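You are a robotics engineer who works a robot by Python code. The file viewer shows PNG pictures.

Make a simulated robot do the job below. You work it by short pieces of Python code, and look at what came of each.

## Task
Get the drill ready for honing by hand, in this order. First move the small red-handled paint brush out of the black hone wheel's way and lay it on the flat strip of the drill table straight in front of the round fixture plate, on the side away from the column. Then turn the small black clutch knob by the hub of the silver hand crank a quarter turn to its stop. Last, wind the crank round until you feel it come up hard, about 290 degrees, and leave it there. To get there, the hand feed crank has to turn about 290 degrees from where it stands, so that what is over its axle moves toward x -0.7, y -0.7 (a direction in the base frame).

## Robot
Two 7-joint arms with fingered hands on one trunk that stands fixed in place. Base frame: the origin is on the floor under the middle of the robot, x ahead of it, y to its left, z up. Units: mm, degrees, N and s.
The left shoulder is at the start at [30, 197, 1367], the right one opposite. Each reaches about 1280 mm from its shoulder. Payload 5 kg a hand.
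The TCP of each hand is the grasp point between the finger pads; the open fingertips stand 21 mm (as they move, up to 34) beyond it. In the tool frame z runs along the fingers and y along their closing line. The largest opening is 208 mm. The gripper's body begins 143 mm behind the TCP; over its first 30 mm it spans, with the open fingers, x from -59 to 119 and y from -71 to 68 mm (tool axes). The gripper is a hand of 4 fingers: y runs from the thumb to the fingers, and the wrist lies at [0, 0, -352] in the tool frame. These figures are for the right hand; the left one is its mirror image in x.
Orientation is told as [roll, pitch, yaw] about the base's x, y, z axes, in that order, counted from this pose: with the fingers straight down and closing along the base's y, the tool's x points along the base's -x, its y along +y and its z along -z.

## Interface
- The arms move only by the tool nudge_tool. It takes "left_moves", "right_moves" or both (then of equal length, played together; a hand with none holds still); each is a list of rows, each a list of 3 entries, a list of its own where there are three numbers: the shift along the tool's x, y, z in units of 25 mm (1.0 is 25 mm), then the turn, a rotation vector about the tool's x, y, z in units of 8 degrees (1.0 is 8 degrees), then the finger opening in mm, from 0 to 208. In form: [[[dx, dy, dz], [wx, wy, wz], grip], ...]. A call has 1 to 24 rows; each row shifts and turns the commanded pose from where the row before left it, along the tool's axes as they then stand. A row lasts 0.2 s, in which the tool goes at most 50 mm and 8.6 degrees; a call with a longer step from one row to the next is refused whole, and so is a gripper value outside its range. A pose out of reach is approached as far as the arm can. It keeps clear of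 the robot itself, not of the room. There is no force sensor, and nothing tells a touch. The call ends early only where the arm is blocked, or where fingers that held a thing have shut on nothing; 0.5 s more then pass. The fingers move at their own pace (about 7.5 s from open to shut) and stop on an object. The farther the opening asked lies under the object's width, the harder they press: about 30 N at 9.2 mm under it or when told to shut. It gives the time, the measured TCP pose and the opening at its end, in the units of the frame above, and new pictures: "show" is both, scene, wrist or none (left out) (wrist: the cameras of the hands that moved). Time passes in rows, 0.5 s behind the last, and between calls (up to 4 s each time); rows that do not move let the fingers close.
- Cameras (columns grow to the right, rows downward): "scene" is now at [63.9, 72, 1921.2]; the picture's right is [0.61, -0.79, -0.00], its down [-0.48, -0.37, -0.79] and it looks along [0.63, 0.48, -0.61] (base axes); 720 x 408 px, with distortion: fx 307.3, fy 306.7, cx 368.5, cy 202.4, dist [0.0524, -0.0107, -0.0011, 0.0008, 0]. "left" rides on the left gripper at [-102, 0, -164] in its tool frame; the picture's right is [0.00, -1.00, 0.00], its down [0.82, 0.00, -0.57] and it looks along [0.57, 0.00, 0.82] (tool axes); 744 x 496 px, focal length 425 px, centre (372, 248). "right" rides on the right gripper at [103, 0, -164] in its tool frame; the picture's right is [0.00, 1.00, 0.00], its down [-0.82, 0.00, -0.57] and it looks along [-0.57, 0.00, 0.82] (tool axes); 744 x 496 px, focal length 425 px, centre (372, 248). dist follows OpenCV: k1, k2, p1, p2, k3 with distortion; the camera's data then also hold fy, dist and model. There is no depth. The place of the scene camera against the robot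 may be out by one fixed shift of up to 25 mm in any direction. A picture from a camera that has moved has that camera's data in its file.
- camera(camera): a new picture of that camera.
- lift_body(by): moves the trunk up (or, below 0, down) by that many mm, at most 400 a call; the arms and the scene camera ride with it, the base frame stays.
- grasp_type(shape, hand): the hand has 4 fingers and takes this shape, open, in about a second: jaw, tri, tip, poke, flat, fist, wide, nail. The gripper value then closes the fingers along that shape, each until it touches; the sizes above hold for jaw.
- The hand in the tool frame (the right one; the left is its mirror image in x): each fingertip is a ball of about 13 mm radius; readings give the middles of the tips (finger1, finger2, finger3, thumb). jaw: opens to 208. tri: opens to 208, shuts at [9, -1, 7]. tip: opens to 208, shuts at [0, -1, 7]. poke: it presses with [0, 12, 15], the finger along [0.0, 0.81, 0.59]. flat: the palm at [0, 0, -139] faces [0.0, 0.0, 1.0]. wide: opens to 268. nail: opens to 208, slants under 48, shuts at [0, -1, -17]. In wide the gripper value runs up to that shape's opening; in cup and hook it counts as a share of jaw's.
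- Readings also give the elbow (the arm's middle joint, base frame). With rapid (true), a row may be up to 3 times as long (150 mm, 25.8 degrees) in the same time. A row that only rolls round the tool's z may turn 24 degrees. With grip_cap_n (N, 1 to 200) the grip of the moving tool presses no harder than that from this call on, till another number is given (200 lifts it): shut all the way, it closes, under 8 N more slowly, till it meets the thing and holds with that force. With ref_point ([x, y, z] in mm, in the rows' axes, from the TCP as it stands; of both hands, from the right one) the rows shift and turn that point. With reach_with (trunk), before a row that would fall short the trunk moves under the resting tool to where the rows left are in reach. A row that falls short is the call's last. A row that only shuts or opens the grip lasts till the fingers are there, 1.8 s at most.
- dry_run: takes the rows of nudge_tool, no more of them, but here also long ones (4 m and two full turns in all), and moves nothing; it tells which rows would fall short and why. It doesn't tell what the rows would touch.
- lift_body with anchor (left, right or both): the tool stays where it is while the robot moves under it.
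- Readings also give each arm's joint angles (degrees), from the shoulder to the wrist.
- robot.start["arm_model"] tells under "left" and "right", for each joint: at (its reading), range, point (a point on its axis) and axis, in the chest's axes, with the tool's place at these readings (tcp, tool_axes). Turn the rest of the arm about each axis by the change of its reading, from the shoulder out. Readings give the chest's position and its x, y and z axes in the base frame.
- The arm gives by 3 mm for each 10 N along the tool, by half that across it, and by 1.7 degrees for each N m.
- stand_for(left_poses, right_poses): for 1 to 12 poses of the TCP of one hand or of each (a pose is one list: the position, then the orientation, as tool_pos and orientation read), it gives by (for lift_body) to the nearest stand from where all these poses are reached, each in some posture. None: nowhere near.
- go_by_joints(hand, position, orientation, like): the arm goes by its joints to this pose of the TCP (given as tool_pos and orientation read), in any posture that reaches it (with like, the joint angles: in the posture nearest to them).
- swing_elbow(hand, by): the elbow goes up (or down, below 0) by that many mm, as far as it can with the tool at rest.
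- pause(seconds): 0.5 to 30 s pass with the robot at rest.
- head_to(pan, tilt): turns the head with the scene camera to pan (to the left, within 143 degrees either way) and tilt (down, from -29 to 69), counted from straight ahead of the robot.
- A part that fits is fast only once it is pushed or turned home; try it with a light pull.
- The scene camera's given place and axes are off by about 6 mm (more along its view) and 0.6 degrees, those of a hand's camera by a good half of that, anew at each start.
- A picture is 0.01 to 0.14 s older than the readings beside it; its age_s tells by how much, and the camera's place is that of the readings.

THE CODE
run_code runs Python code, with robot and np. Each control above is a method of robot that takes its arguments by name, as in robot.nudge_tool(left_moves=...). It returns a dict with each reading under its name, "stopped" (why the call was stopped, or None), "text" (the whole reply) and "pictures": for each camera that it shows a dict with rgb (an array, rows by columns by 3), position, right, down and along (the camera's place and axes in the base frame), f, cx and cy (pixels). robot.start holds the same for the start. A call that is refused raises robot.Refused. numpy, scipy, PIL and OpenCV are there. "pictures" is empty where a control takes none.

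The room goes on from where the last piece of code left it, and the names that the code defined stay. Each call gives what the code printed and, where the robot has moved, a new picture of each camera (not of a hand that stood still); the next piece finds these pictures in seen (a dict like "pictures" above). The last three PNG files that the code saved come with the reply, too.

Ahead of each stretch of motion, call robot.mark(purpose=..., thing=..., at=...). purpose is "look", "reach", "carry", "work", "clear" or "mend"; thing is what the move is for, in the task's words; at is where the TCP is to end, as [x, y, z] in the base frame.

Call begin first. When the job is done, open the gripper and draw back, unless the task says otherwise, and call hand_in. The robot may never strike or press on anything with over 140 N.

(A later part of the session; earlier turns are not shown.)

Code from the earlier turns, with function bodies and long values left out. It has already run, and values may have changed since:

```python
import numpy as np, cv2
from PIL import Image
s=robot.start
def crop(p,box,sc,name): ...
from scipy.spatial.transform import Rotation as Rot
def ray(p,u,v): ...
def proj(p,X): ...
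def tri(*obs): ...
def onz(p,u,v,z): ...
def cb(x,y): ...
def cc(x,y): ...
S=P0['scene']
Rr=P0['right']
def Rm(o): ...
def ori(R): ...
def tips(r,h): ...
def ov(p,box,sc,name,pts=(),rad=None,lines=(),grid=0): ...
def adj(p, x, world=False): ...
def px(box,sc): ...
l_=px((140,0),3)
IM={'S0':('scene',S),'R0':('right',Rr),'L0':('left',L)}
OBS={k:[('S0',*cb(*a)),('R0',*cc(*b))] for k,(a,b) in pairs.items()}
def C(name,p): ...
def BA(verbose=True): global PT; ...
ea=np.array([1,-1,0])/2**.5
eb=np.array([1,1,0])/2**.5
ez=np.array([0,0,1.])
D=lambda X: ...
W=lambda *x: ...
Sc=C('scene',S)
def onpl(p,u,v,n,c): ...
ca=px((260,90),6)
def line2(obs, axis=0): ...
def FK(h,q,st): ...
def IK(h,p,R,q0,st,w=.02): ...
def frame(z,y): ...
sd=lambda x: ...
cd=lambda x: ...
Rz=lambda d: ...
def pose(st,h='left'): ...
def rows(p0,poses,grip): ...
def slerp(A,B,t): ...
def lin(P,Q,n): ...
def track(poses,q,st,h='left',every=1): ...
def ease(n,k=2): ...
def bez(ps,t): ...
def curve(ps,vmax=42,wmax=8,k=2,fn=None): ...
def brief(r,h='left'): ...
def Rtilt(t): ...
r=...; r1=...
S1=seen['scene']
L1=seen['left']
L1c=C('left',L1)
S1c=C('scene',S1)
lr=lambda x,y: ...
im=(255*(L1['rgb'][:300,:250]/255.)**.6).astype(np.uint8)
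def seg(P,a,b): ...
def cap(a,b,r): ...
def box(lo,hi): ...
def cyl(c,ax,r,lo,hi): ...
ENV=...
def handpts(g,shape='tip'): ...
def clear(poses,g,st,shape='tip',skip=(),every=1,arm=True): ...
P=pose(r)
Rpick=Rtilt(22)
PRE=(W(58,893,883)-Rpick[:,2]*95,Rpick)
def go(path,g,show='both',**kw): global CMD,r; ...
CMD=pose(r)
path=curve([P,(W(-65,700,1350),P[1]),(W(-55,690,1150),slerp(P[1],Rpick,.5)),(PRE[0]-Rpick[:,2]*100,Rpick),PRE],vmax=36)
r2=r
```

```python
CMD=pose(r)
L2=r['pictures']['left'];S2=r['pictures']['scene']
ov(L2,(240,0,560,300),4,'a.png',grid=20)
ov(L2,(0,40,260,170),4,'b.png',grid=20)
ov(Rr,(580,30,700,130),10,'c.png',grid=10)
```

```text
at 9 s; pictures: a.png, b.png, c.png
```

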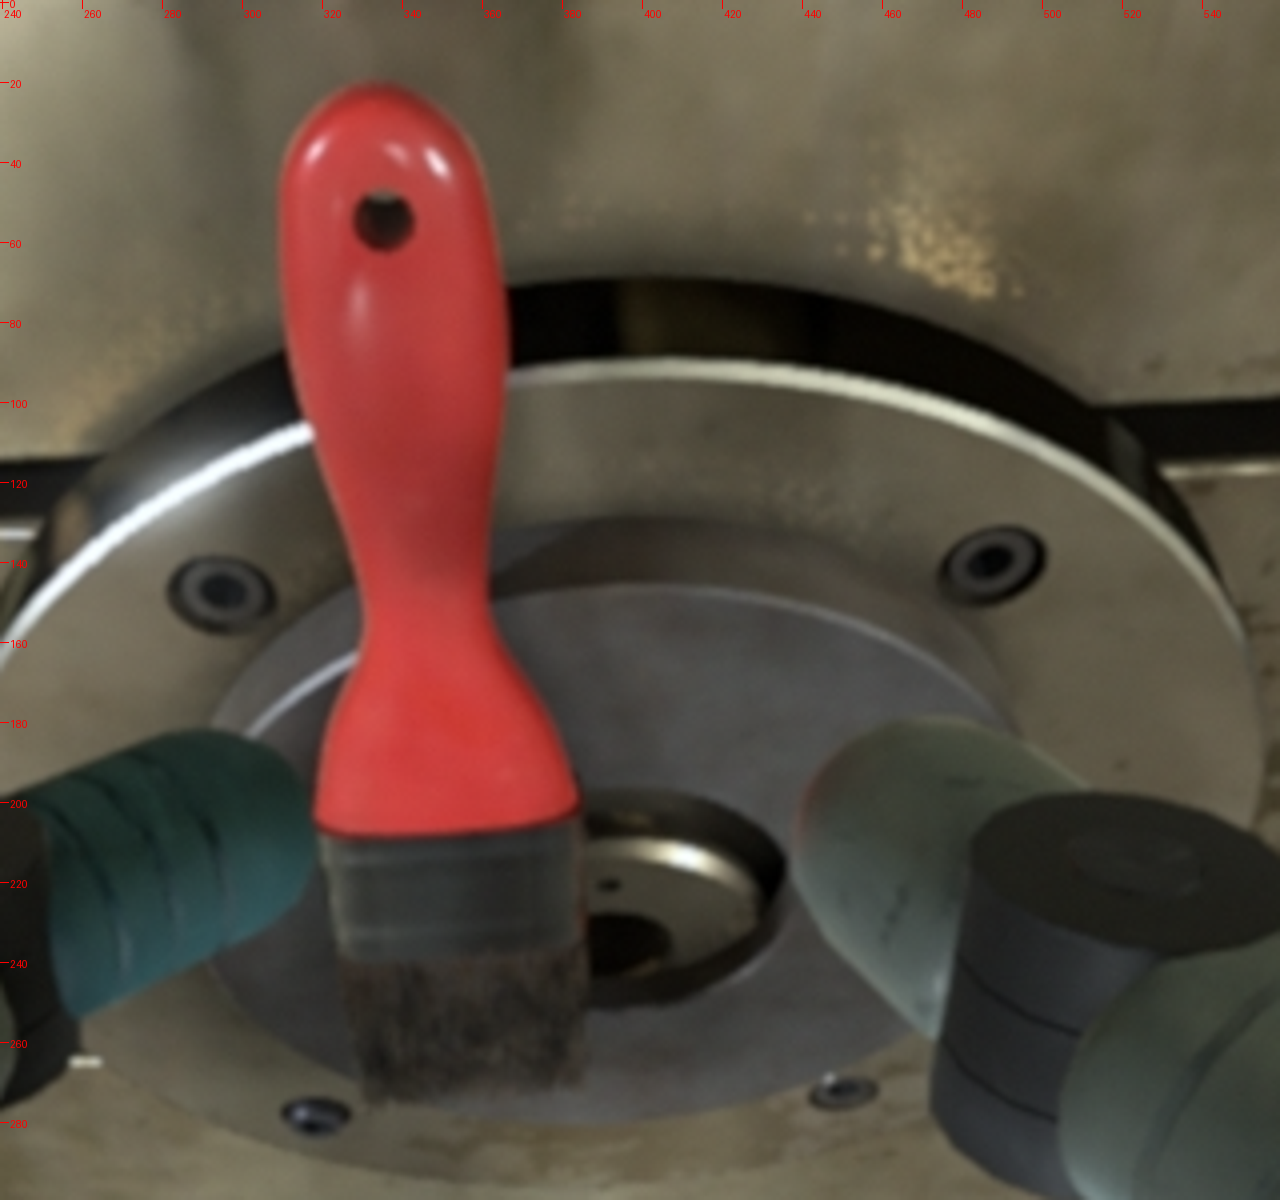

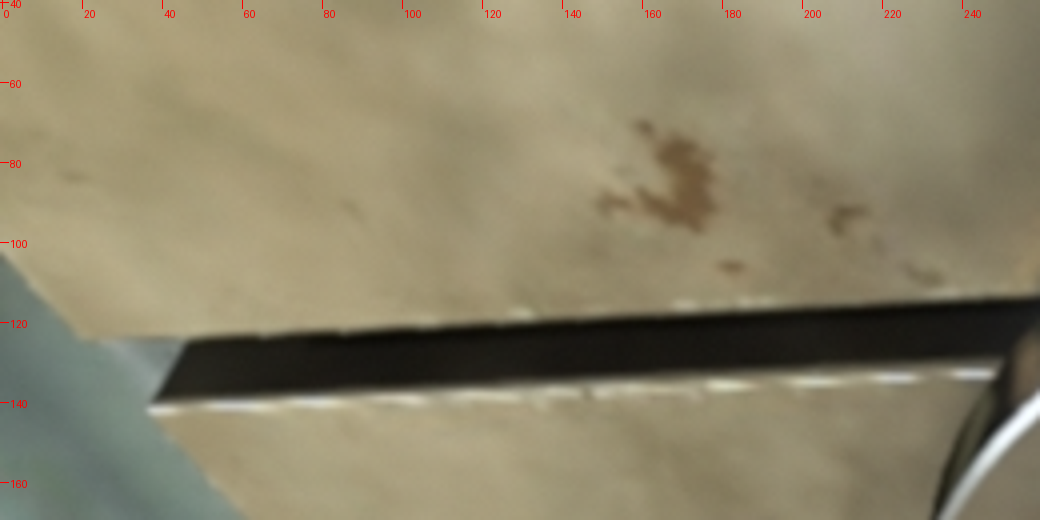

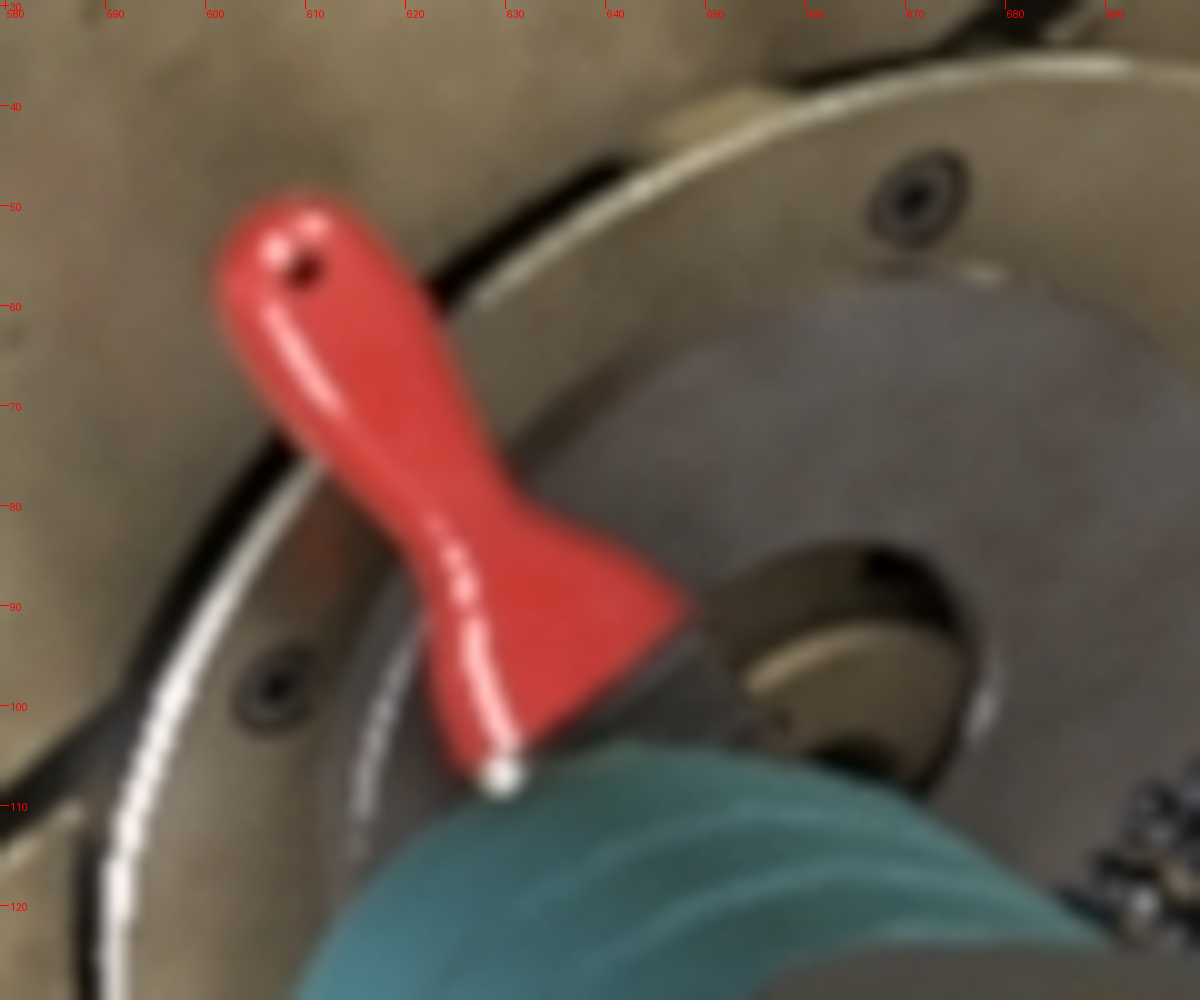

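```python
IM['L2']=('left',L2);IM['L1']=('left',L1)
a2=px((240,0),4);b2=px((0,40),4);c2=px((580,30),10)
OBS['hole']=[('S0',*cb(581,562)),('R0',*c2(304,268)),('L2',*a2(384,220))]
OBS['screwFR']=[('S0',*cb(622,471)),('R0',*c2(276,691)),('L2',*a2(222,595))]
OBS['screwFL']=[('S0',*cb(424,491)),('R0',*c2(918,199)),('L2',*a2(992,566))]
OBS['screwBR']=[('S0',*cb(604,275)),('L2',*a2(316,1116))]
OBS['screwBL']=[('S0',*cb(421,290)),('L2',*a2(843,1092))]
OBS['rust'].append(('L2',*b2(684,192)))
OBS['slot1R'].append(('L2',*b2(80,340)))
OBS['ferC']=[('S0',*cb(565,412)),('R0',*c2(602,690)),('L2',*a2(450,833))]
OBS.pop('ferR');OBS.pop('ferL')
OBS['slot1Lb']=[('S0',*cb(120,550)),('L0',*l_(367,121))]
OBS['tblBL']=[('S0',*cb(150,213)),('L1',*lr(700,722))]
SAME=[['tblFR','slot1R','slot2R','slot1L','rust','slot1Lb','tblBL'],['screwFR','screwFL','screwBR','screwBL','smallhole']]
BA(False)
for k in ['hole','ferC','screwFR','screwFL','screwBR','screwBL','tblFR','slot1R','slot2R','slot1L','tblBL']: print(k,D(PT[k]),[ (proj(C(*IM[i]),PT[k])[0]-(u,v)) for i,u,v in OBS[k]])
L2c=C('left',L2);Sc=C('scene',S);Rc=C('right',Rr)
zp=PT['screwFR'][2]
X=onz(L2c,*a2(660,517),zp);print('disc foot',D(X),'top',D(onpl(L2c,*a2(655,585),eb,D(X)[1])))
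X=onz(L2c,*a2(660,277),PT['rust'][2]);print('plate foot',D(X),'top',D(onpl(L2c,*a2(660,375),eb,D(X)[1])))
for z in (872,876):
  for n,a,b in [('fat',(283,300),(508,290)),('neck',(363,610),(492,600)),('sh',(315,815),(582,800)),('tip',(365,1100),(585,1085)),('end',(380,82),(380,82))]:
    A=D(onz(L2c,*a2(*a),z));B=D(onz(L2c,*a2(*b),z));print(n,(A+B)/2,round(np.linalg.norm(A-B),1))
print('neck',D(tri((L2c,*a2(427,605)),(Rc,*c2(466,528)))[0]))
ov(L2c,(240,120,560,300),4,'a.png',tips(r,'left'),13)
```

```text
{'scene': array([ -7.36, -20.08,   9.68,  -0.34,   0.47,   0.38]), 'right': array([ 0.16,  0.89, -1.02, -0.12,  0.18,  0.18]), 'left': array([-0.92,  1.07,  0.03, -0.22,  0.15, -0.05])} 12.28149197837731
hole [ 58.3 830.6 875.8] [array([ 0.1, -0.2]), array([0.2, 0.2]), array([-0. , -0.1])]
ferC [ 57.5 947.9 885.3] [array([-0.3,  0.6]), array([-0.7,  0.1]), array([0.1, 0.2])]
screwFR [ 98.  922.3 846.7] [array([0.3, 0.2]), array([0.3, 0. ]), array([-0., -0.])]
screwFL [-45.8 923.9 846.7] [array([0. , 0.3]), array([ 0.2, -0.1]), array([-0.1,  0. ])]
screwBR [ 107.  1120.6  846.8] [array([ 0. , -0.2]), array([ 0. , -0.1])]
screwBL [ -42.7 1120.9  846.7] [array([-0.4,  0.4]), array([-0.1,  0.1])]
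tblFR [310.1 750.5 818.2] [array([0.4, 0. ]), array([ 0.2, -0.1])]
slot1R [308.7 912.  818.4] [array([0.5, 0.1]), array([-0.8, -0.6]), array([0.1, 0.1])]
slot2R [ 308.7 1119.4  818.2] [array([-0.3, -0.2]), array([-0.2, -0. ])]
slot1L [-262.6  913.8  818.4] [array([0. , 0.5]), array([-0.1, -0.1])]
tblBL [-266.7 1277.6  818.1] [array([ 0.4, -0.5]), array([0.2, 0. ])]
disc foot [ 16.8 908.5 846.7] top [ 19.  908.5 863.9]
plate foot [ 15.6 880.  818.1] top [ 17.7 880.  844.8]
fat [ 58.1 844.3 872. ] 31.5
neck [ 58.2 903.  872. ] 21.9
sh [ 58.4 956.4 872. ] 52.2
tip [  59.4 1067.8  872. ] 55.2
end [ 57.2 814.5 872. ] 0.0
fat [ 57.8 841.6 876. ] 30.9
neck [ 58.  899.2 876. ] 21.5
sh [ 58.1 951.6 876. ] 51.2
tip [  59.1 1060.9  876. ] 54.2
end [ 56.9 812.3 876. ] 0.0
neck [ 58.2 904.7 870.6]
at 9 s; pictures: a.png
```

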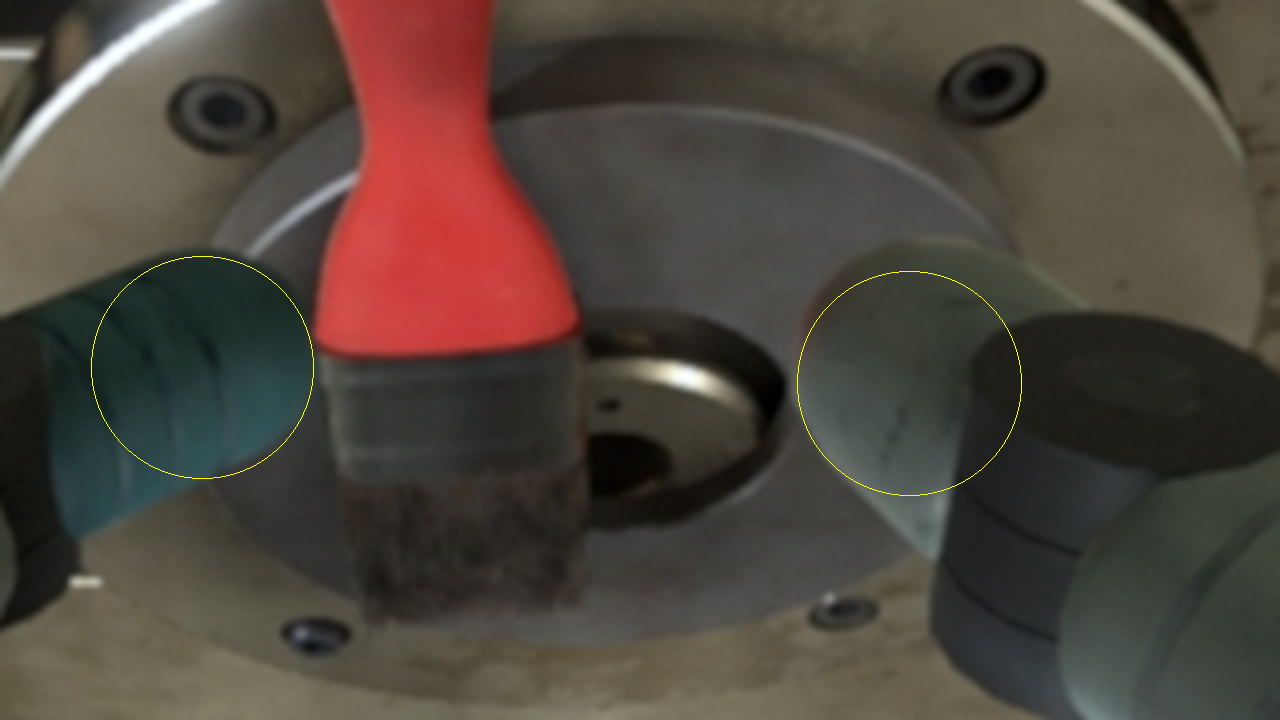

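```python
ENV['disc']=cyl((25,1003),2,94,800,864);ENV['plate']=cyl((23,1022),2,143,800,846)
G=(W(59,896,874)-Rpick[:,2]*7,Rpick)
path=curve([CMD,(G[0]-Rpick[:,2]*55,Rpick),(G[0]-Rpick[:,2]*30,Rpick),G],vmax=20)
clear(path,44,r,every=2)
robot.mark(purpose='reach',thing='small red-handled paint brush',at=list(G[0]))
go(path,42,show='wrist')
L3=r['pictures']['left']
ov(C('left',L3),(240,40,520,340),3.5,'a.png',tips(r,'left'),13)
```

```text
0 [ 44.4 856.8 963.4] q [ 18.  36. -14. 111. -80.  16.  -2.] 0 [(74, 'lowcyl', 'arm'), (81, 'wheel', (0, -56, -20))]
2 [ 54.1 870.4 934.9] q [ 18.  40. -15. 108. -82.  13.   3.] 0 [(59, 'disc', (0, -37, 6)), (68, 'plate', (0, -37, 6))]
4 [ 58.8 885.9 898.8] q [ 18.  45. -16. 104. -85.  11.   7.] 0 [(20, 'disc', (0, -37, 6)), (31, 'plate', (0, -37, 6))]
6 [ 59.  893.4 880.5] q [ 19.  47. -17. 102. -87.  10.   9.] 0 [(1, 'disc', (0, -37, 6)), (13, 'plate', (0, -37, 6))]
stopped None t 10.8 tcp(abz) [ 56.9 890.5 881.9] z [-0.006  0.366 -0.93 ] y [ 1.     0.004 -0.005] grip 40.8
 tips [[-37.1, 164.0, -20.2], [0.0, 33.3, 8.2], [37.2, 163.1, -18.0], [0.0, -36.8, 6.2]] q [18.1, 46.3, -17.6, 103.1, -85.8, 10.3, 8.4] elbow [ -28.1  567.5 1605. ] chest [4.2, 1.9, 1365.4]
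at 11 s; pictures: scene, left, a.png
```

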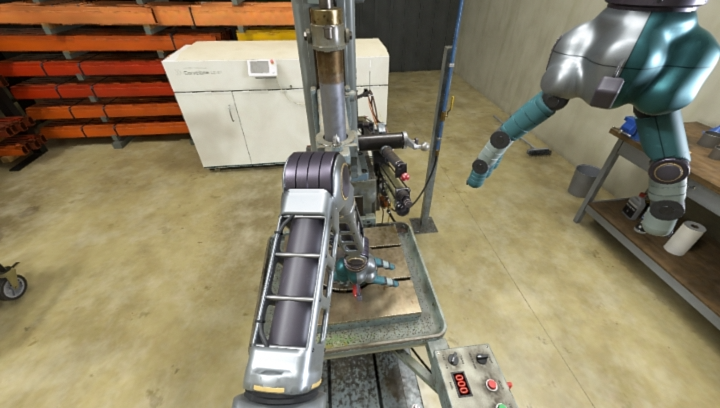

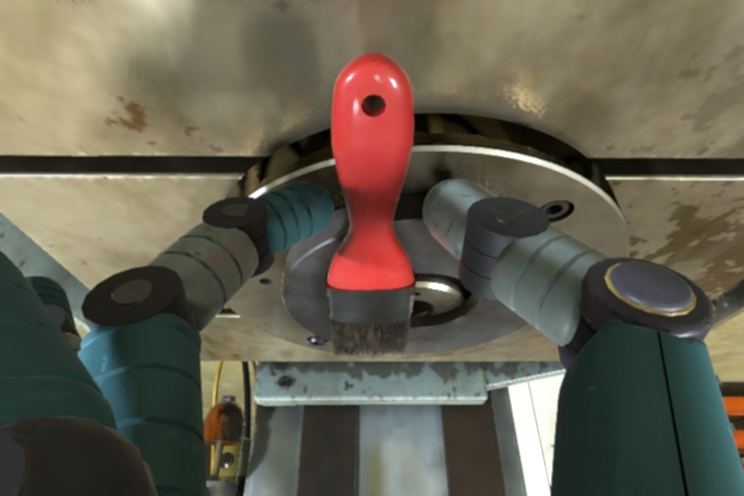

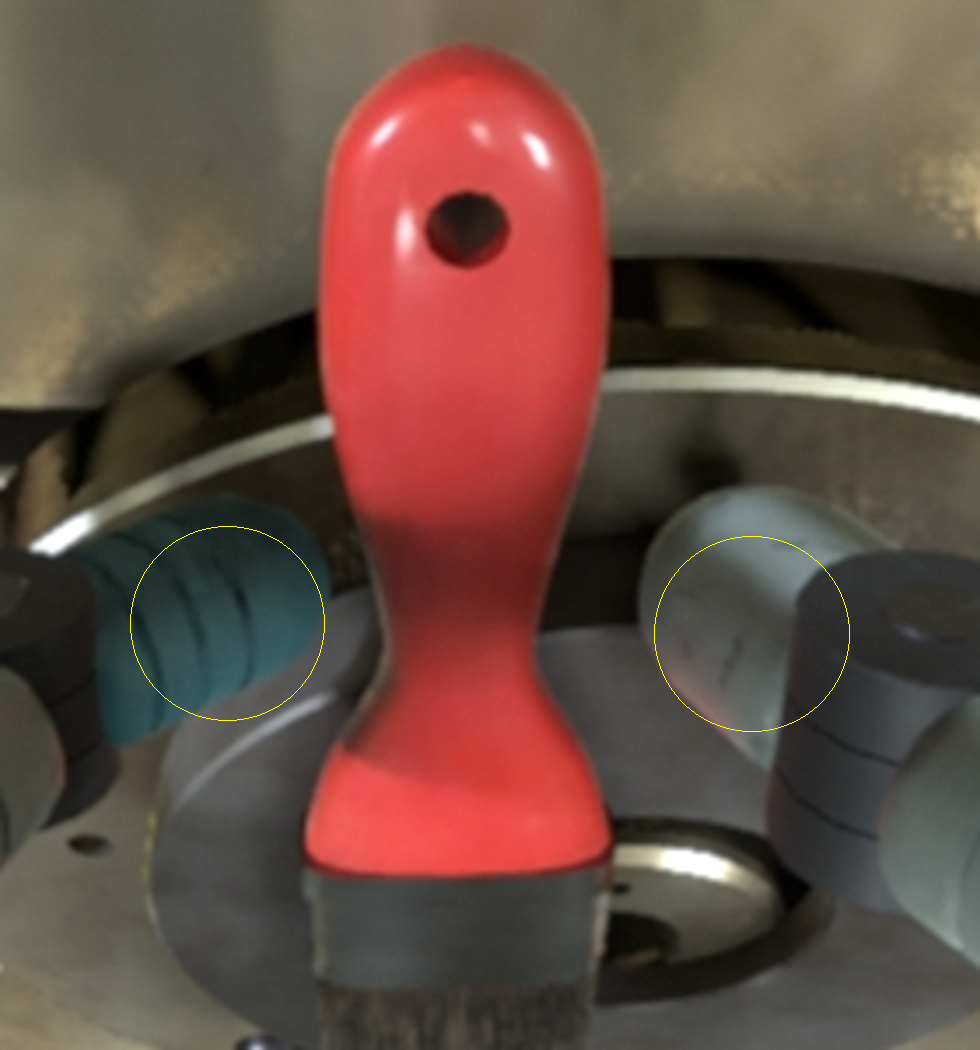

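```python
for st in (s,r1,r2,r):
    p,R=pose(st);c=st['pictures']['left']
    with np.printoptions(precision=3):print(R.T@(c['position']-p),R.T@c['along'],R.T@c['right'],c['age_s'])
c=seen['left'];print(D(c['position']),D(L3['position']),c['along']*100,L3['along']*100)
L3c=C('left',L3);a3=px((240,40),3.5)
print('hole',D(tri((L2c,*a2(384,220)),(L3c,*a3(468,230)))[0]),proj(L3c,PT['hole']),a3(468,230))
print('fer',D(tri((L2c,*a2(450,833)),(L3c,*a3(458,874)))[0]),proj(L3c,PT['ferC']),a3(458,874))
print(proj(L3c,PT['screwFL']),proj(L3c,PT['rust']))
rr=robot.camera(camera='left');print(rr['text'])
ov(C('left',L3),(0,40,744,340),2,'a.png',[PT[k] for k in ('hole','ferC','screwFL','rust','screwBR','smallhole')])
```

```text
[-102.716    1.816 -162.783] [ 0.571 -0.002  0.821] [-0.004 -1.    -0.   ] 0.093
[-101.735   -0.555 -162.3  ] [0.57  0.001 0.822] [-0.002 -1.     0.003] 0.097
[-101.45     1.68  -163.898] [ 0.571 -0.006  0.821] [-0.007 -1.    -0.002] 0.104
[-103.979    1.633 -162.635] [ 0.572 -0.003  0.821] [-0.005 -1.     0.   ] 0.088
[ 59.6 734.2 995.1] [ 59.6 734.2 995.1] [ 58.3  59.5 -55.4] [ 58.3  59.5 -55.4]
hole [ 58.8 836.7 865.9] [[374.3 109.9]] (373.2142857142857, 105.21428571428571)
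fer [ 58.4 955.8 878.9] [[372.6 292.6]] (370.3571428571429, 289.2142857142857)
[[554.5 212.7]] [[135.9 123. ]]
taken
at 11 s; pictures: a.png
```

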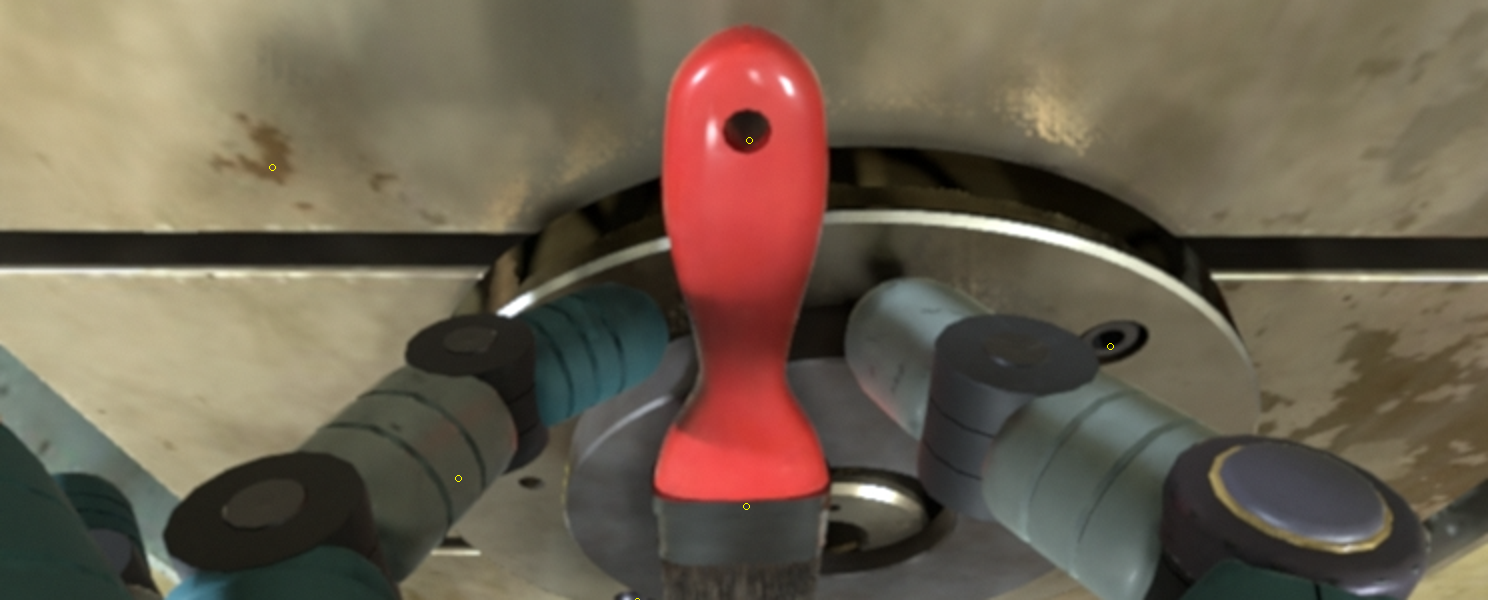

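```python
G2=(CMD[0]+W(2.5,3.5,0),CMD[1])
go([G2,G2,G2,G2],[36,8,8,8],show='wrist',grip_cap_n=25)
rg=r
ov(C('left',r['pictures']['left']),(240,40,520,380),3,'a.png')
```

```text
stopped None t 12.3 tcp(abz) [ 59.9 894.4 879.8] z [-0.007  0.37  -0.929] y [ 1.     0.005 -0.005] grip 28.9
 tips [[-37.0, 128.1, 4.3], [-0.6, 18.4, 5.0], [37.2, 127.2, 4.3], [0.0, -27.2, 4.5]] q [18.3, 46.8, -17.3, 102.2, -85.0, 10.6, 7.5] elbow [ -28.4  570.1 1606.2] chest [3.8, 2.7, 1366.3]
at 12 s; pictures: scene, left, a.png
```

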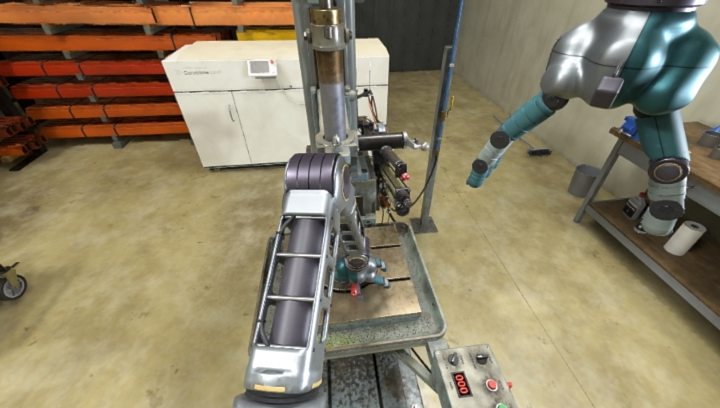

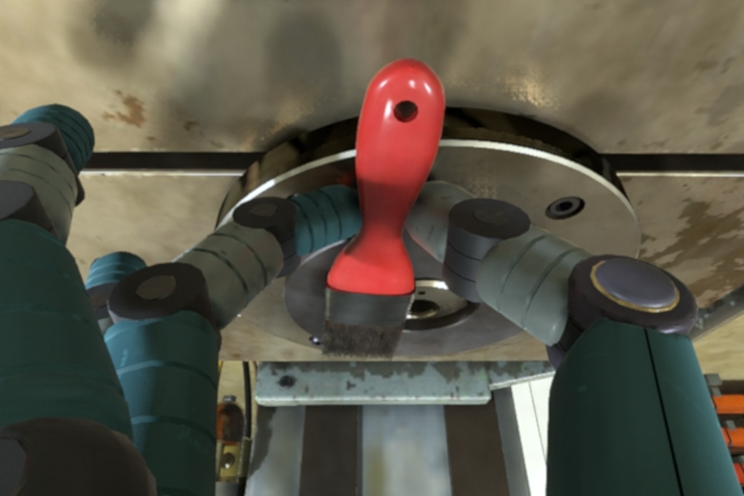

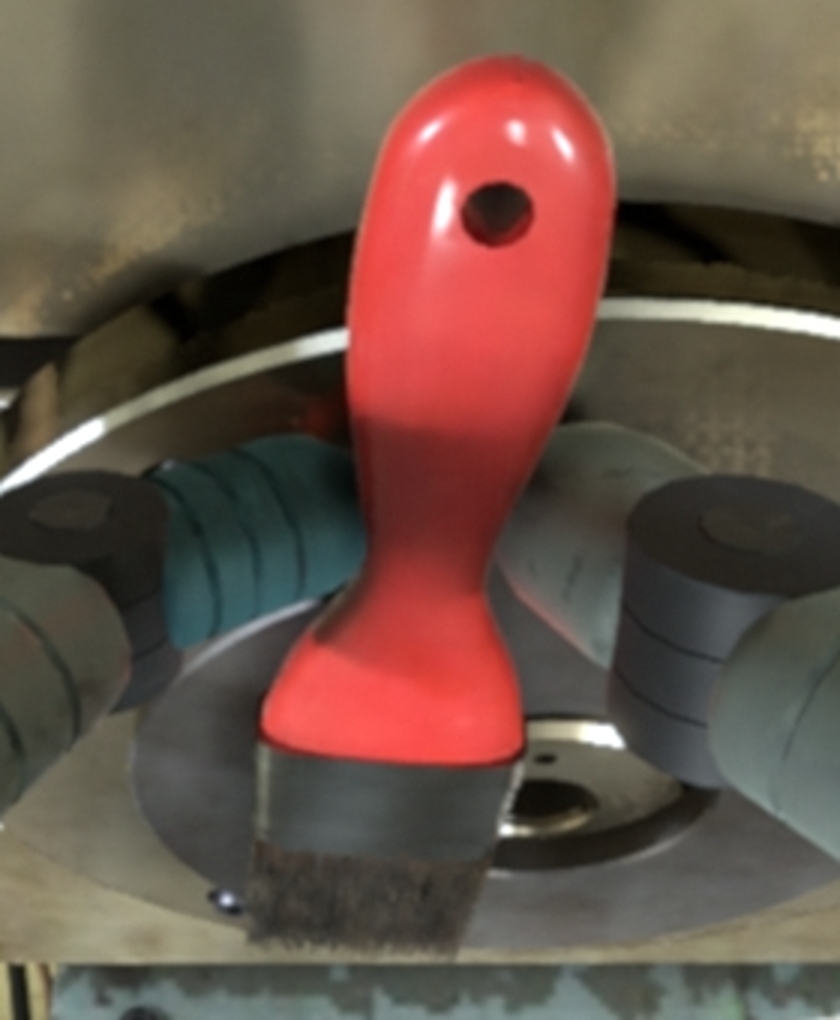

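```python
rr=robot.camera(camera='left');print(rr.keys())
L4=rr['pictures']['left']
Image.fromarray(L4['rgb']).save('a.png')
print(robot.dry_run(left_moves=[[[0,0,0],[0,0,0],8]])['text']); print(tips(r,'left'),D(tips(r,'left')))
L4c=C('left',L4);a4=px((240,40),3)
for n,q,z in [('hole',(498,213),876),('fer',(392,762),885),('tip',(355,950),875),('end',(512,55),872)]:
    print(n,D(onz(L4c,*a4(*q),z)))
```

```text
dict_keys(['stopped', 'text', 'taken', 'pictures'])
every row is in reach
left fingertips at the last pose, as now bent (base frame): [[745.0, 476.0, 863.0], [691.0, 579.0, 876.0], [793.0, 525.0, 891.0], [659.0, 611.0, 877.0]]
[[742.7 476.8 861.5]
 [688.8 578.1 874.8]
 [790.7 526.3 888.9]
 [656.6 610.4 875.8]] [[188.1 862.3 861.5]
 [ 78.3 895.8 874.8]
 [186.9 931.3 888.9]
 [ 32.7 895.9 875.8]]
hole [ 48.9 835.3 876. ]
fer [ 60.1 952.6 885. ]
tip [  69.6 1085.8  875. ]
end [ 48.5 818.6 872. ]
at 12 s; pictures: scene, a.png
```

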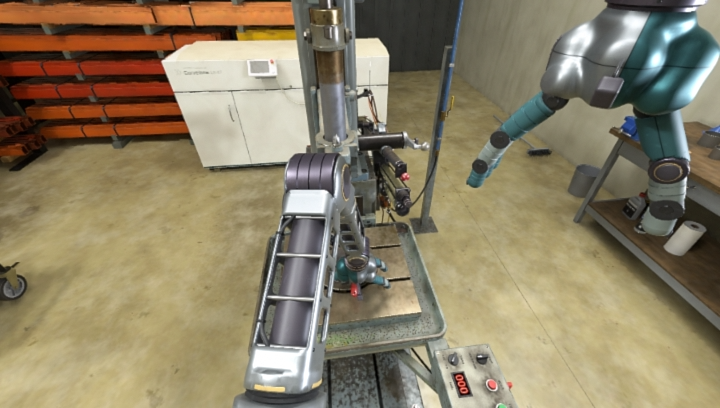

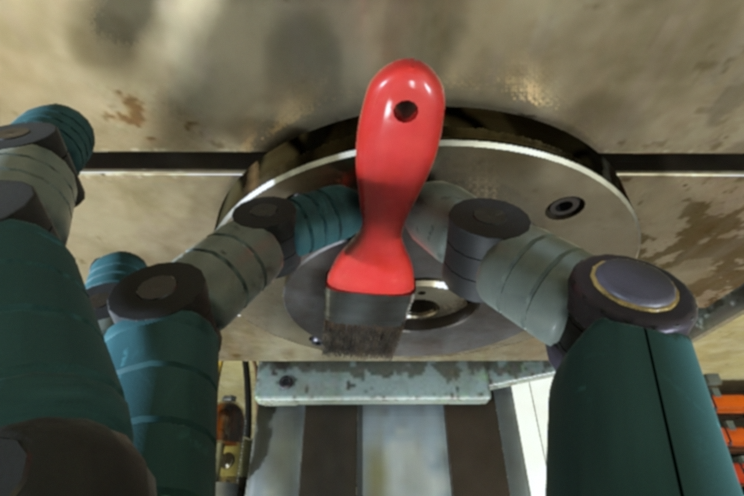

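```python
Rpl=Rz(-85)@Rpick
PL=(W(-17,814,833)-Rpl[:,2]*5,Rpl)
robot.mark(purpose='carry',thing='small red-handled paint brush',at=list(PL[0]))
p0=CMD
go([(p0[0]+W(0,-d*d/120,d),p0[1]) for d in (5,15,28,36)],8,show='wrist')
```

```text
stopped None t 13.6 tcp(abz) [ 60.7 886.6 915.9] z [-0.002  0.371 -0.928] y [ 1.    -0.004 -0.003] grip 26.7
 tips [[-37.3, 122.6, 6.1], [0.0, 19.4, 5.6], [37.1, 122.8, 7.1], [-0.1, -25.8, 4.0]] q [18.4, 42.2, -15.3, 105.2, -81.5, 12.7, 2.7] elbow [ -46.9  557.1 1632.7] chest [4.0, 2.7, 1366.3]
at 14 s; pictures: scene, left
```

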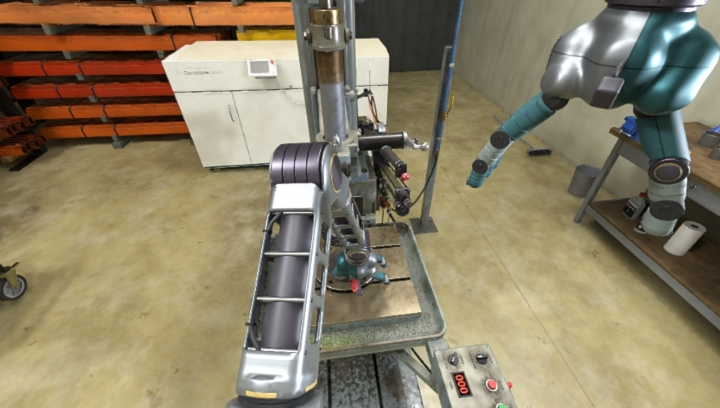

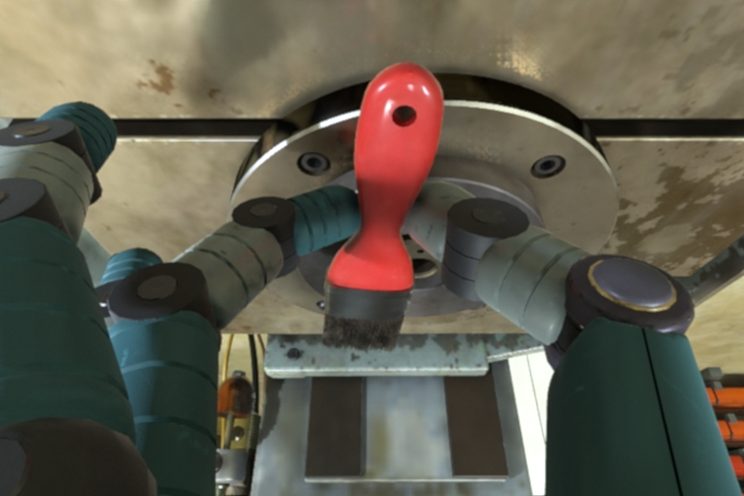

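```python
HV=(PL[0]+ez*16,Rpl)
path=curve([CMD,(W(20,835,918),Rz(-40)@Rpick),(PL[0]+ez*80,Rpl),HV],vmax=22,wmax=7)
clear(path,22,r,every=2)
tipl=CMD[1].T@(W(15,168,-22))
print([D(p+R@tipl) for p,R in path])
go(path,8)
```

```text
0 [ 59.1 883.2 916.6] q [ 19.  43. -16. 105. -83.  11.   2.] 0 [(36, 'disc', (0, -26, 6)), (49, 'plate', (0, -26, 6))]
2 [ 47.4 869.7 916.8] q [ 23.  40. -14. 108. -99.   6.   4.] 0 [(40, 'disc', (0, -26, 6)), (49, 'plate', (0, -26, 6))]
4 [ 33.8 855.5 916.5] q [  30.   38.   -9.  110. -110.    2.   -3.] 0 [(46, 'disc', (0, -26, 6)), (50, 'plate', (0, -26, 6))]
6 [ 20.5 843.1 914.8] q [  33.   37.  -10.  110. -118.   -6.  -11.] 0 [(50, 'plate', (0, -26, 6)), (50, 'disc', (0, -26, 6))]
8 [  7.6 832.2 910.5] q [  36.   38.  -12.  108. -126.  -14.  -18.] 0 [(49, 'plate', (0, -26, 6)), (54, 'disc', (0, -26, 6))]
10 [ -5.  822.8 901.3] q [  38.   39.  -13.  105. -134.  -21.  -25.] 0 [(45, 'plate', (0, -26, 6)), (57, 'disc', (0, -26, 6))]
12 [-17.  814.9 875.3] q [  40.   43.  -13.  100. -140.  -28.  -33.] 0 [(33, 'plate', (0, -31, 0)), (36, 'table', (0, -26, 6))]
14 [-18.9 813.8 853.6] q [  41.   45.  -12.   98. -141.  -28.  -35.] 0 [(14, 'table', (0, -26, 6)), (21, 'plate', (0, -42, -13))]
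[array([  80.9, 1050.4,  894.6]), array([  89.6, 1042.5,  894.7]), array([ 102.2, 1029.2,  894.8]), array([ 114.2, 1014.1,  894.8]), array([125.3, 997.2, 894.5]), array([135. , 978.7, 893.8]), array([143.3, 958.7, 892.8]), array([149.9, 937.4, 891.1]), array([154.5, 915. , 888.5]), array([157.1, 891.8, 884.9]), array([157.5, 867.9, 879.3]), array([155.5, 843.7, 870.5]), array([151.5, 820.9, 853.3]), array([150. , 814.2, 838.9]), array([149.8, 813.5, 831.6])]
stopped None t 17.1 tcp(abz) [-18.2 812.7 854.7] z [ 0.372  0.032 -0.928] y [ 0.09  -0.996  0.002] grip 26.2
 tips [[-37.4, 124.9, 6.1], [0.3, 18.3, 5.1], [36.5, 125.6, 6.0], [-0.1, -25.8, 4.0]] q [40.7, 44.2, -12.5, 99.2, -139.1, -27.5, -36.4] elbow [-166.5  589.7 1578.7] chest [4.8, 2.8, 1365.6]
at 17 s; pictures: scene, left
```

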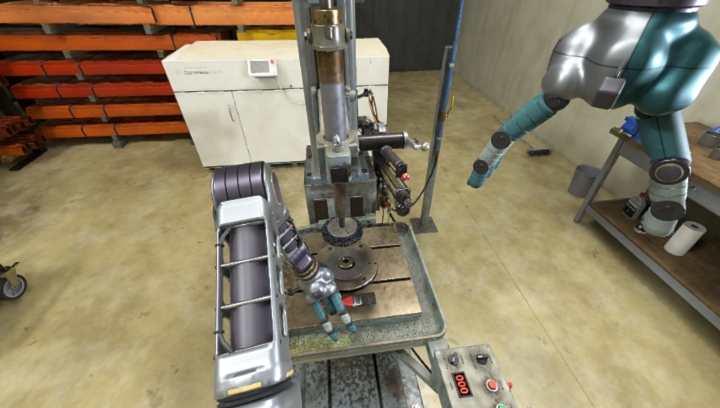

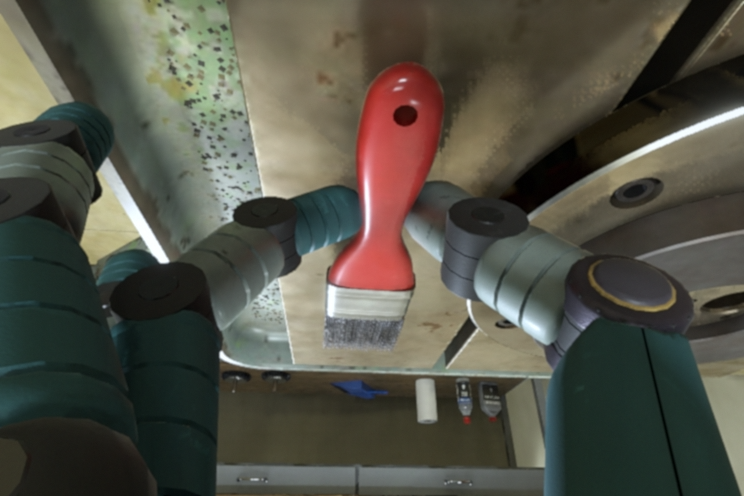

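```python
p0=CMD
go([(p0[0]+W(0,-1.5*d/16.5,-d),p0[1]) for d in (6,12,15,16.5,16.5)],8,show='wrist')
La=r['pictures']['left']
robot.mark(purpose='clear',thing='small red-handled paint brush',at=list(CMD[0]+ez*60))
go([CMD,CMD],40,show='wrist')
Image.fromarray(La['rgb']).save('a.png')
```

```text
stopped None t 18.1 tcp(abz) [-19.1 813.6 843.8] z [ 0.371  0.041 -0.928] y [ 0.081 -0.997 -0.011] grip 26.3
 tips [[-37.4, 124.9, 6.1], [0.1, 19.2, 4.4], [36.5, 125.6, 6.0], [-0.1, -25.8, 4.0]] q [41.6, 45.2, -11.5, 99.0, -138.4, -26.2, -38.3] elbow [-168.9  594.9 1566.9] chest [3.5, 1.6, 1364.8]
stopped None t 19.8 tcp(abz) [-19.6 813.2 843.3] z [ 0.371  0.042 -0.928] y [ 0.085 -0.996 -0.011] grip 40.3
 tips [[-37.4, 157.4, -12.7], [0.1, 26.9, 6.4], [37.4, 159.4, -15.2], [0.1, -33.6, 3.5]] q [41.7, 45.3, -11.5, 98.8, -138.3, -26.2, -38.3] elbow [-168.9  594.9 1566.9] chest [3.5, 1.7, 1364.7]
at 20 s; pictures: scene, left, a.png
```

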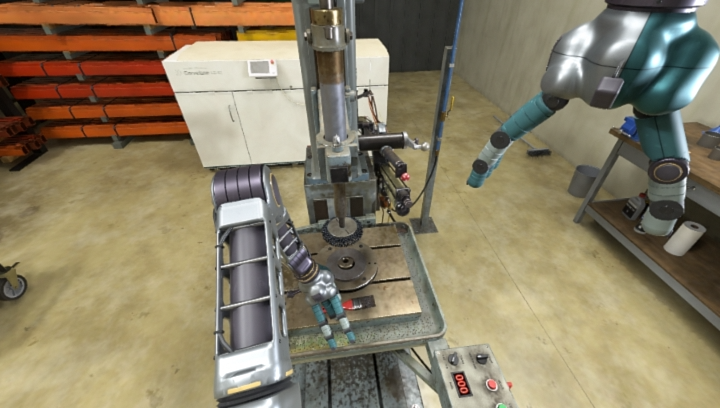

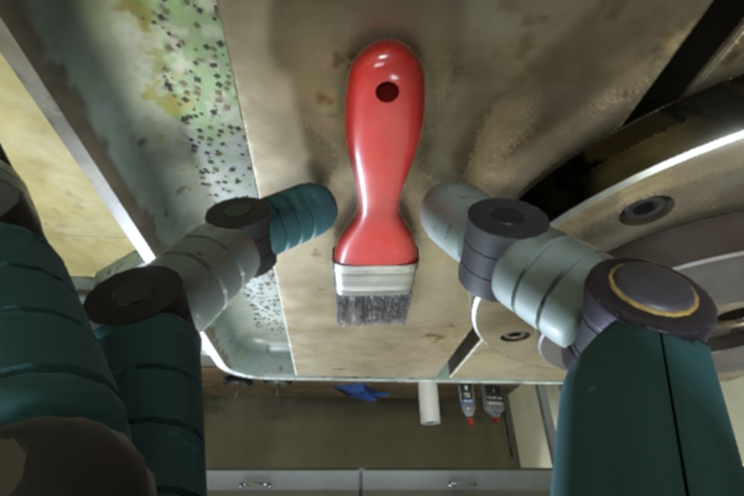

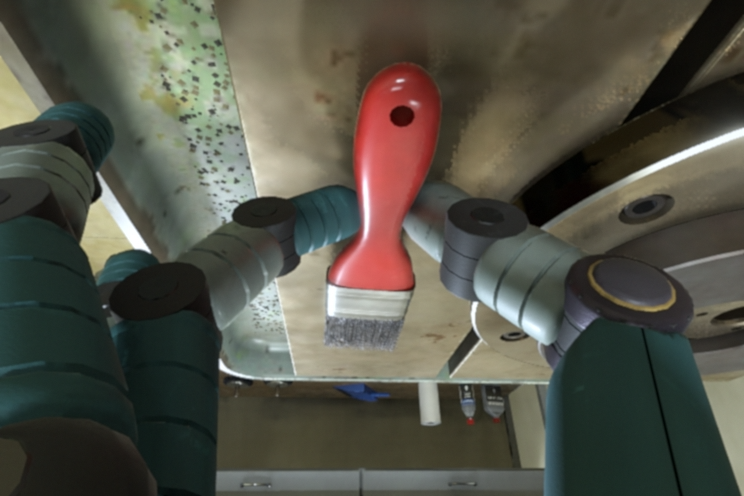

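```python
L5c=C('left',r['pictures']['left'])
for n,q,z in [('hole',(387,92),830),('fer',(375,265),839),('tip',(373,324),828),('edge',(250,170),818)]: print(n,D(onz(L5c,*q,z)))
L1c=C('left',L1)
def tang(p,u,v):
    o,d=ray(p,u,v);o=D(o)[1:];d=D(d)[1:];d/=np.linalg.norm(d);n=np.array([-d[1],d[0]]);return n,n@o
A=[];b=[]
for p,u,v,sg in [(Sc,370,149.7,1),(Sc,370,133.3,-1),(L1c,59,251.5,1)]:
    n,c=tang(p,u,v);A.append([*n,-sg]);b.append(c)
x=np.linalg.solve(A,b);print('tube b,z,r',x)
for n,q in [('hub',(878,300)),('knob',(938,300)),('ball',(993,338))]:
    print(n,D(onpl(Sc,*ca(*q),eb,x[0])),D(onpl(Sc,*ca(*q),eb,x[0]-100)))
q=dict(L1c);q['rgb']=(255*(L1['rgb']/255.)**.6).astype(np.uint8)
ov(q,(0,130,200,330),5,'a.png',lines=[np.array([W(a,x[0],x[1]+s_*x[2]) for a in (100,300)]) for s_ in (-1,0,1)],grid=20)
print(proj(Rc,W(350,x[0],x[1])),proj(Rc,W(200,766,1468)),proj(Rc,W(200,766,1351)))
```

```text
hole [-78.6 813.7 830. ]
fer [ 26.5 819.6 839. ]
tip [135.1 828.8 828. ]
edge [-21.6 756.1 818. ]
tube b,z,r [1089.  1413.3   29.2]
hub [ 282.7 1089.  1412. ] [ 255.1  989.  1463.3]
knob [ 320.8 1089.  1409.2] [ 289.5  989.  1460.8]
ball [ 359.2 1089.  1380.3] [ 324.   989.  1434.7]
[[676.8 400.5]] [[723.1 239.9]] [[657.1 185.9]]
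at 20 s; pictures: a.png
```

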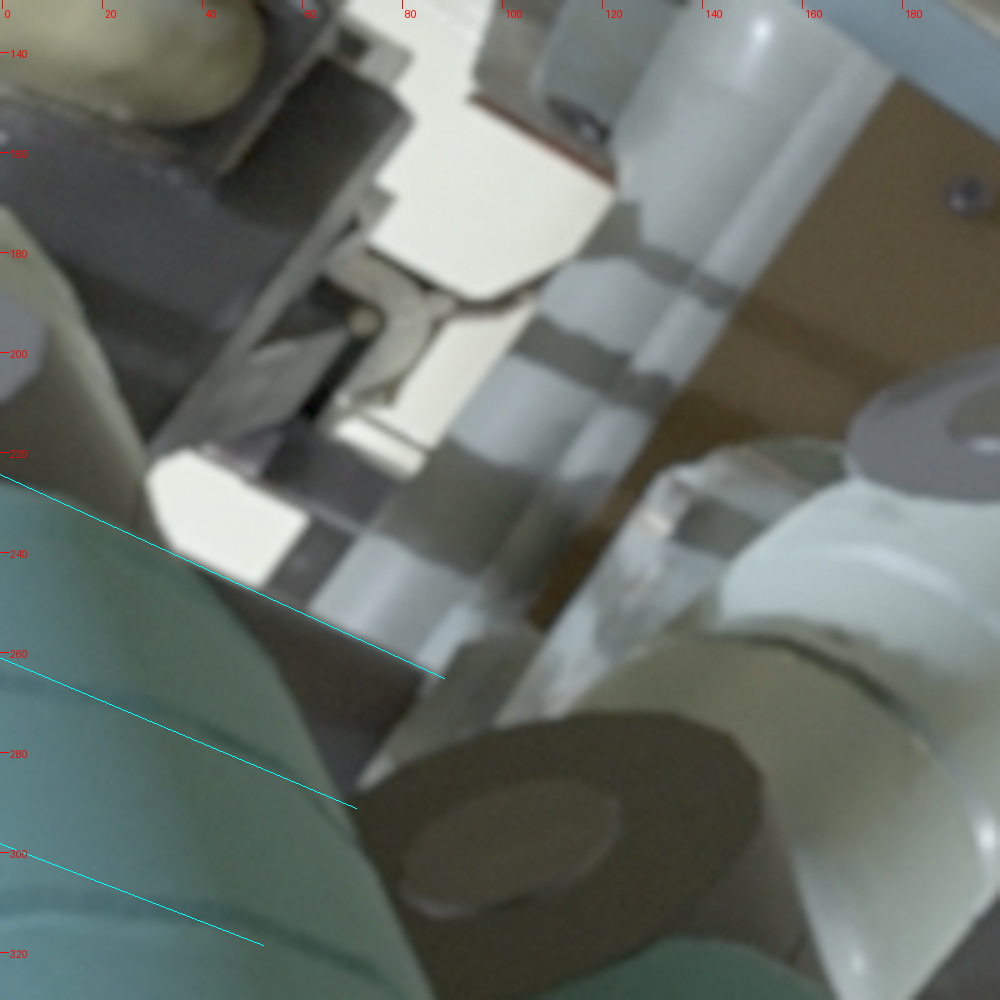

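```python
ENV.update({'tube':cyl((1089,1413),0,33,80,295),'crank':cap((295,1089,1413),(335,990,1430),25),'rfing':cap((270,510,1640),(330,450,1800),55),'rthumb':cap((436,343,1640),(380,400,1800),30),'rarm':cap((352,427,1800),(352,427,2000),110)})
from scipy.interpolate import CubicSpline
from scipy.spatial.transform import RotationSpline
def spl(ps,vmax=42,wmax=8):
    c=np.r_[0,np.cumsum([max(np.linalg.norm(b[0]-a[0])/vmax,np.degrees(Rot.from_matrix(a[1].T@b[1]).magnitude())/wmax) for a,b in zip(ps,ps[1:])])];c/=c[-1]
    cs=CubicSpline(c,[p for p,R in ps],bc_type='natural');rs=RotationSpline(c,Rot.from_matrix([R for p,R in ps]))
    return curve(None,vmax,wmax,fn=lambda t:(cs(t),rs(t).as_matrix()))
p0=CMD
wp=[p0,(p0[0]+W(-3,-1,45),p0[1]),(W(5,795,955),Rz(15)@p0[1]),(W(150,775,1060),frame((0.1,.7,-.7),(1,-.15,0))),(W(360,790,1200),frame((0,1,-.35),(.65,0,.75))),(W(395,860,1425),frame((-.12,1,-.08),(0,0,1)))]
path=spl(wp,44,8.2);print(len(path))
clear(path,45,r)
```

```text
27
0 [-20.7 812.5 851.2] q [  41.   45.  -13.   98. -139.  -28.  -37.] 0 [(12, 'table', (0, -37, 6)), (14, 'plate', (0, -51, -13))]
1 [-22.1 811.6 879.4] q [  39.   43.  -14.   99. -140.  -30.  -35.] 0 [(29, 'plate', (0, -37, 6)), (40, 'table', (0, -37, 6))]
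2 [-12.3 804.7 919.8] q [  36.   38.  -16.  104. -139.  -28.  -30.] 0 [(64, 'plate', (0, -37, 6)), (72, 'disc', (0, -37, 6))]
3 [  2.1 796.5 949.8] q [  33.   33.  -17.  109. -136.  -24.  -24.] 0 [(80, 'wheel', (0, -67, -62)), (94, 'plate', (0, -37, 6))]
4 [ 16.2 789.5 974.1] q [  30.   30.  -17.  114. -132.  -18.  -19.] 0 [(89, 'wheel', (0, -65, -51)), (119, 'plate', (0, -37, 6))]
5 [ 30.  783.6 994.8] q [  28.   27.  -15.  119. -127.  -12.  -15.] 0 [(97, 'wheel', (0, -56, -20)), (139, 'block', 'arm')]
6 [  43.8  779.2 1011.7] q [  32.   24.   -6.  123. -121.   -3.  -13.] 0 [(106, 'wheel', (0, -56, -20)), (157, 'block', 'arm')]
7 [  58.   776.2 1024.9] q [  42.   23.    9.  127. -128.    9.   -0.] 0 [(115, 'wheel', (0, -56, -20)), (161, 'midcyl', 'arm')]
8 [  73.1  774.6 1034.7] q [  45.   23.   16.  130. -133.   19.   13.] 0 [(123, 'wheel', (0, -42, 0)), (147, 'midcyl', 'arm')]
9 [  90.1  774.  1042.1] q [  44.   25.   21.  132. -135.   29.   23.] 0 [(129, 'wheel', (0, -37, 6)), (137, 'lowcyl', (25, 31, -181))]
10 [ 109.8  774.2 1048.3] q [  43.   27.   23.  134. -136.   40.   33.] 0 [(129, 'lowcyl', (28, 35, -170)), (134, 'midcyl', 'arm')]
11 [ 132.9  774.7 1054.8] q [  40.   31.   25.  134. -136.   50.   41.] 0 [(123, 'lowcyl', (28, 35, -170)), (136, 'midcyl', 'arm')]
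12 [ 160.   775.1 1063.3] q [  37.   35.   27.  134. -135.   59.   49.] 0 [(119, 'lowcyl', (28, 35, -170)), (136, 'midcyl', 'arm')]
13 [ 190.3  775.1 1074.4] q [  34.   38.   29.  132. -134.   67.   57.] 0 [(117, 'lowcyl', (28, 35, -170)), (133, 'midcyl', 'arm')]
14 [ 222.1  775.2 1088.1] q [  31.   42.   30.  130. -133.   74.   63.] 0 [(118, 'lowcyl', (28, 35, -170)), (129, 'midcyl', 'arm')]
15 [ 254.   775.8 1104.5] q [  28.   45.   32.  128. -132.   80.   70.] 0 [(122, 'lowcyl', (28, 35, -170)), (123, 'midcyl', 'arm')]
16 [ 284.7  777.2 1123.6] q [  25.   48.   33.  125. -131.   85.   76.] 0 [(118, 'midcyl', 'arm'), (124, 'rfing', 'arm')]
17 [ 313.2  779.8 1145.4] q [  23.   50.   34.  122. -131.   89.   81.] 0 [(110, 'rfing', 'arm'), (115, 'midcyl', 'arm')]
18 [ 338.4  783.8 1170.4] q [  21.   51.   36.  118. -131.   93.   86.] 0 [(97, 'rfing', 'arm'), (112, 'midcyl', 'arm')]
19 [ 359.2  789.7 1198.7] q [  19.   52.   37.  115. -132.   96.   91.] 0 [(84, 'rfing', 'arm'), (111, 'midcyl', 'arm')]
20 [ 374.7  797.8 1230.8] q [  18.   53.   38.  113. -132.   98.   96.] 0 [(72, 'rfing', 'arm'), (112, 'midcyl', 'arm')]
21 [ 385.1  808.  1266.3] q [  18.   52.   40.  110. -133.  100.  100.] 0 [(58, 'rfing', 'arm'), (113, 'midcyl', 'arm')]
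22 [ 391.3  819.8 1304.4] q [  18.   52.   41.  108. -134.  101.  104.] 0 [(45, 'rfing', 'arm'), (116, 'midcyl', 'arm')]
23 [ 394.3  832.8 1344.4] q [  17.   51.   43.  105. -135.  102.  108.] 0 [(30, 'rfing', 'arm'), (119, 'midcyl', 'arm')]
24 [ 395.1  846.3 1384.7] q [  17.   50.   44.  103. -136.  103.  112.] 0 [(16, 'rfing', 'arm'), (107, 'crank', (0, 35, 8))]
25 [ 395.1  855.4 1411.6] q [  17.   50.   45.  100. -137.  104.  114.] 0 [(6, 'rfing', 'arm'), (99, 'crank', (0, 35, 8))]
26 [ 395.  860. 1425.] q [  17.   49.   45.   99. -137.  104.  116.] 0 [(1, 'rfing', 'arm'), (97, 'crank', (0, 35, 8))]
at 20 s; pictures: none, as the robot has not moved
```

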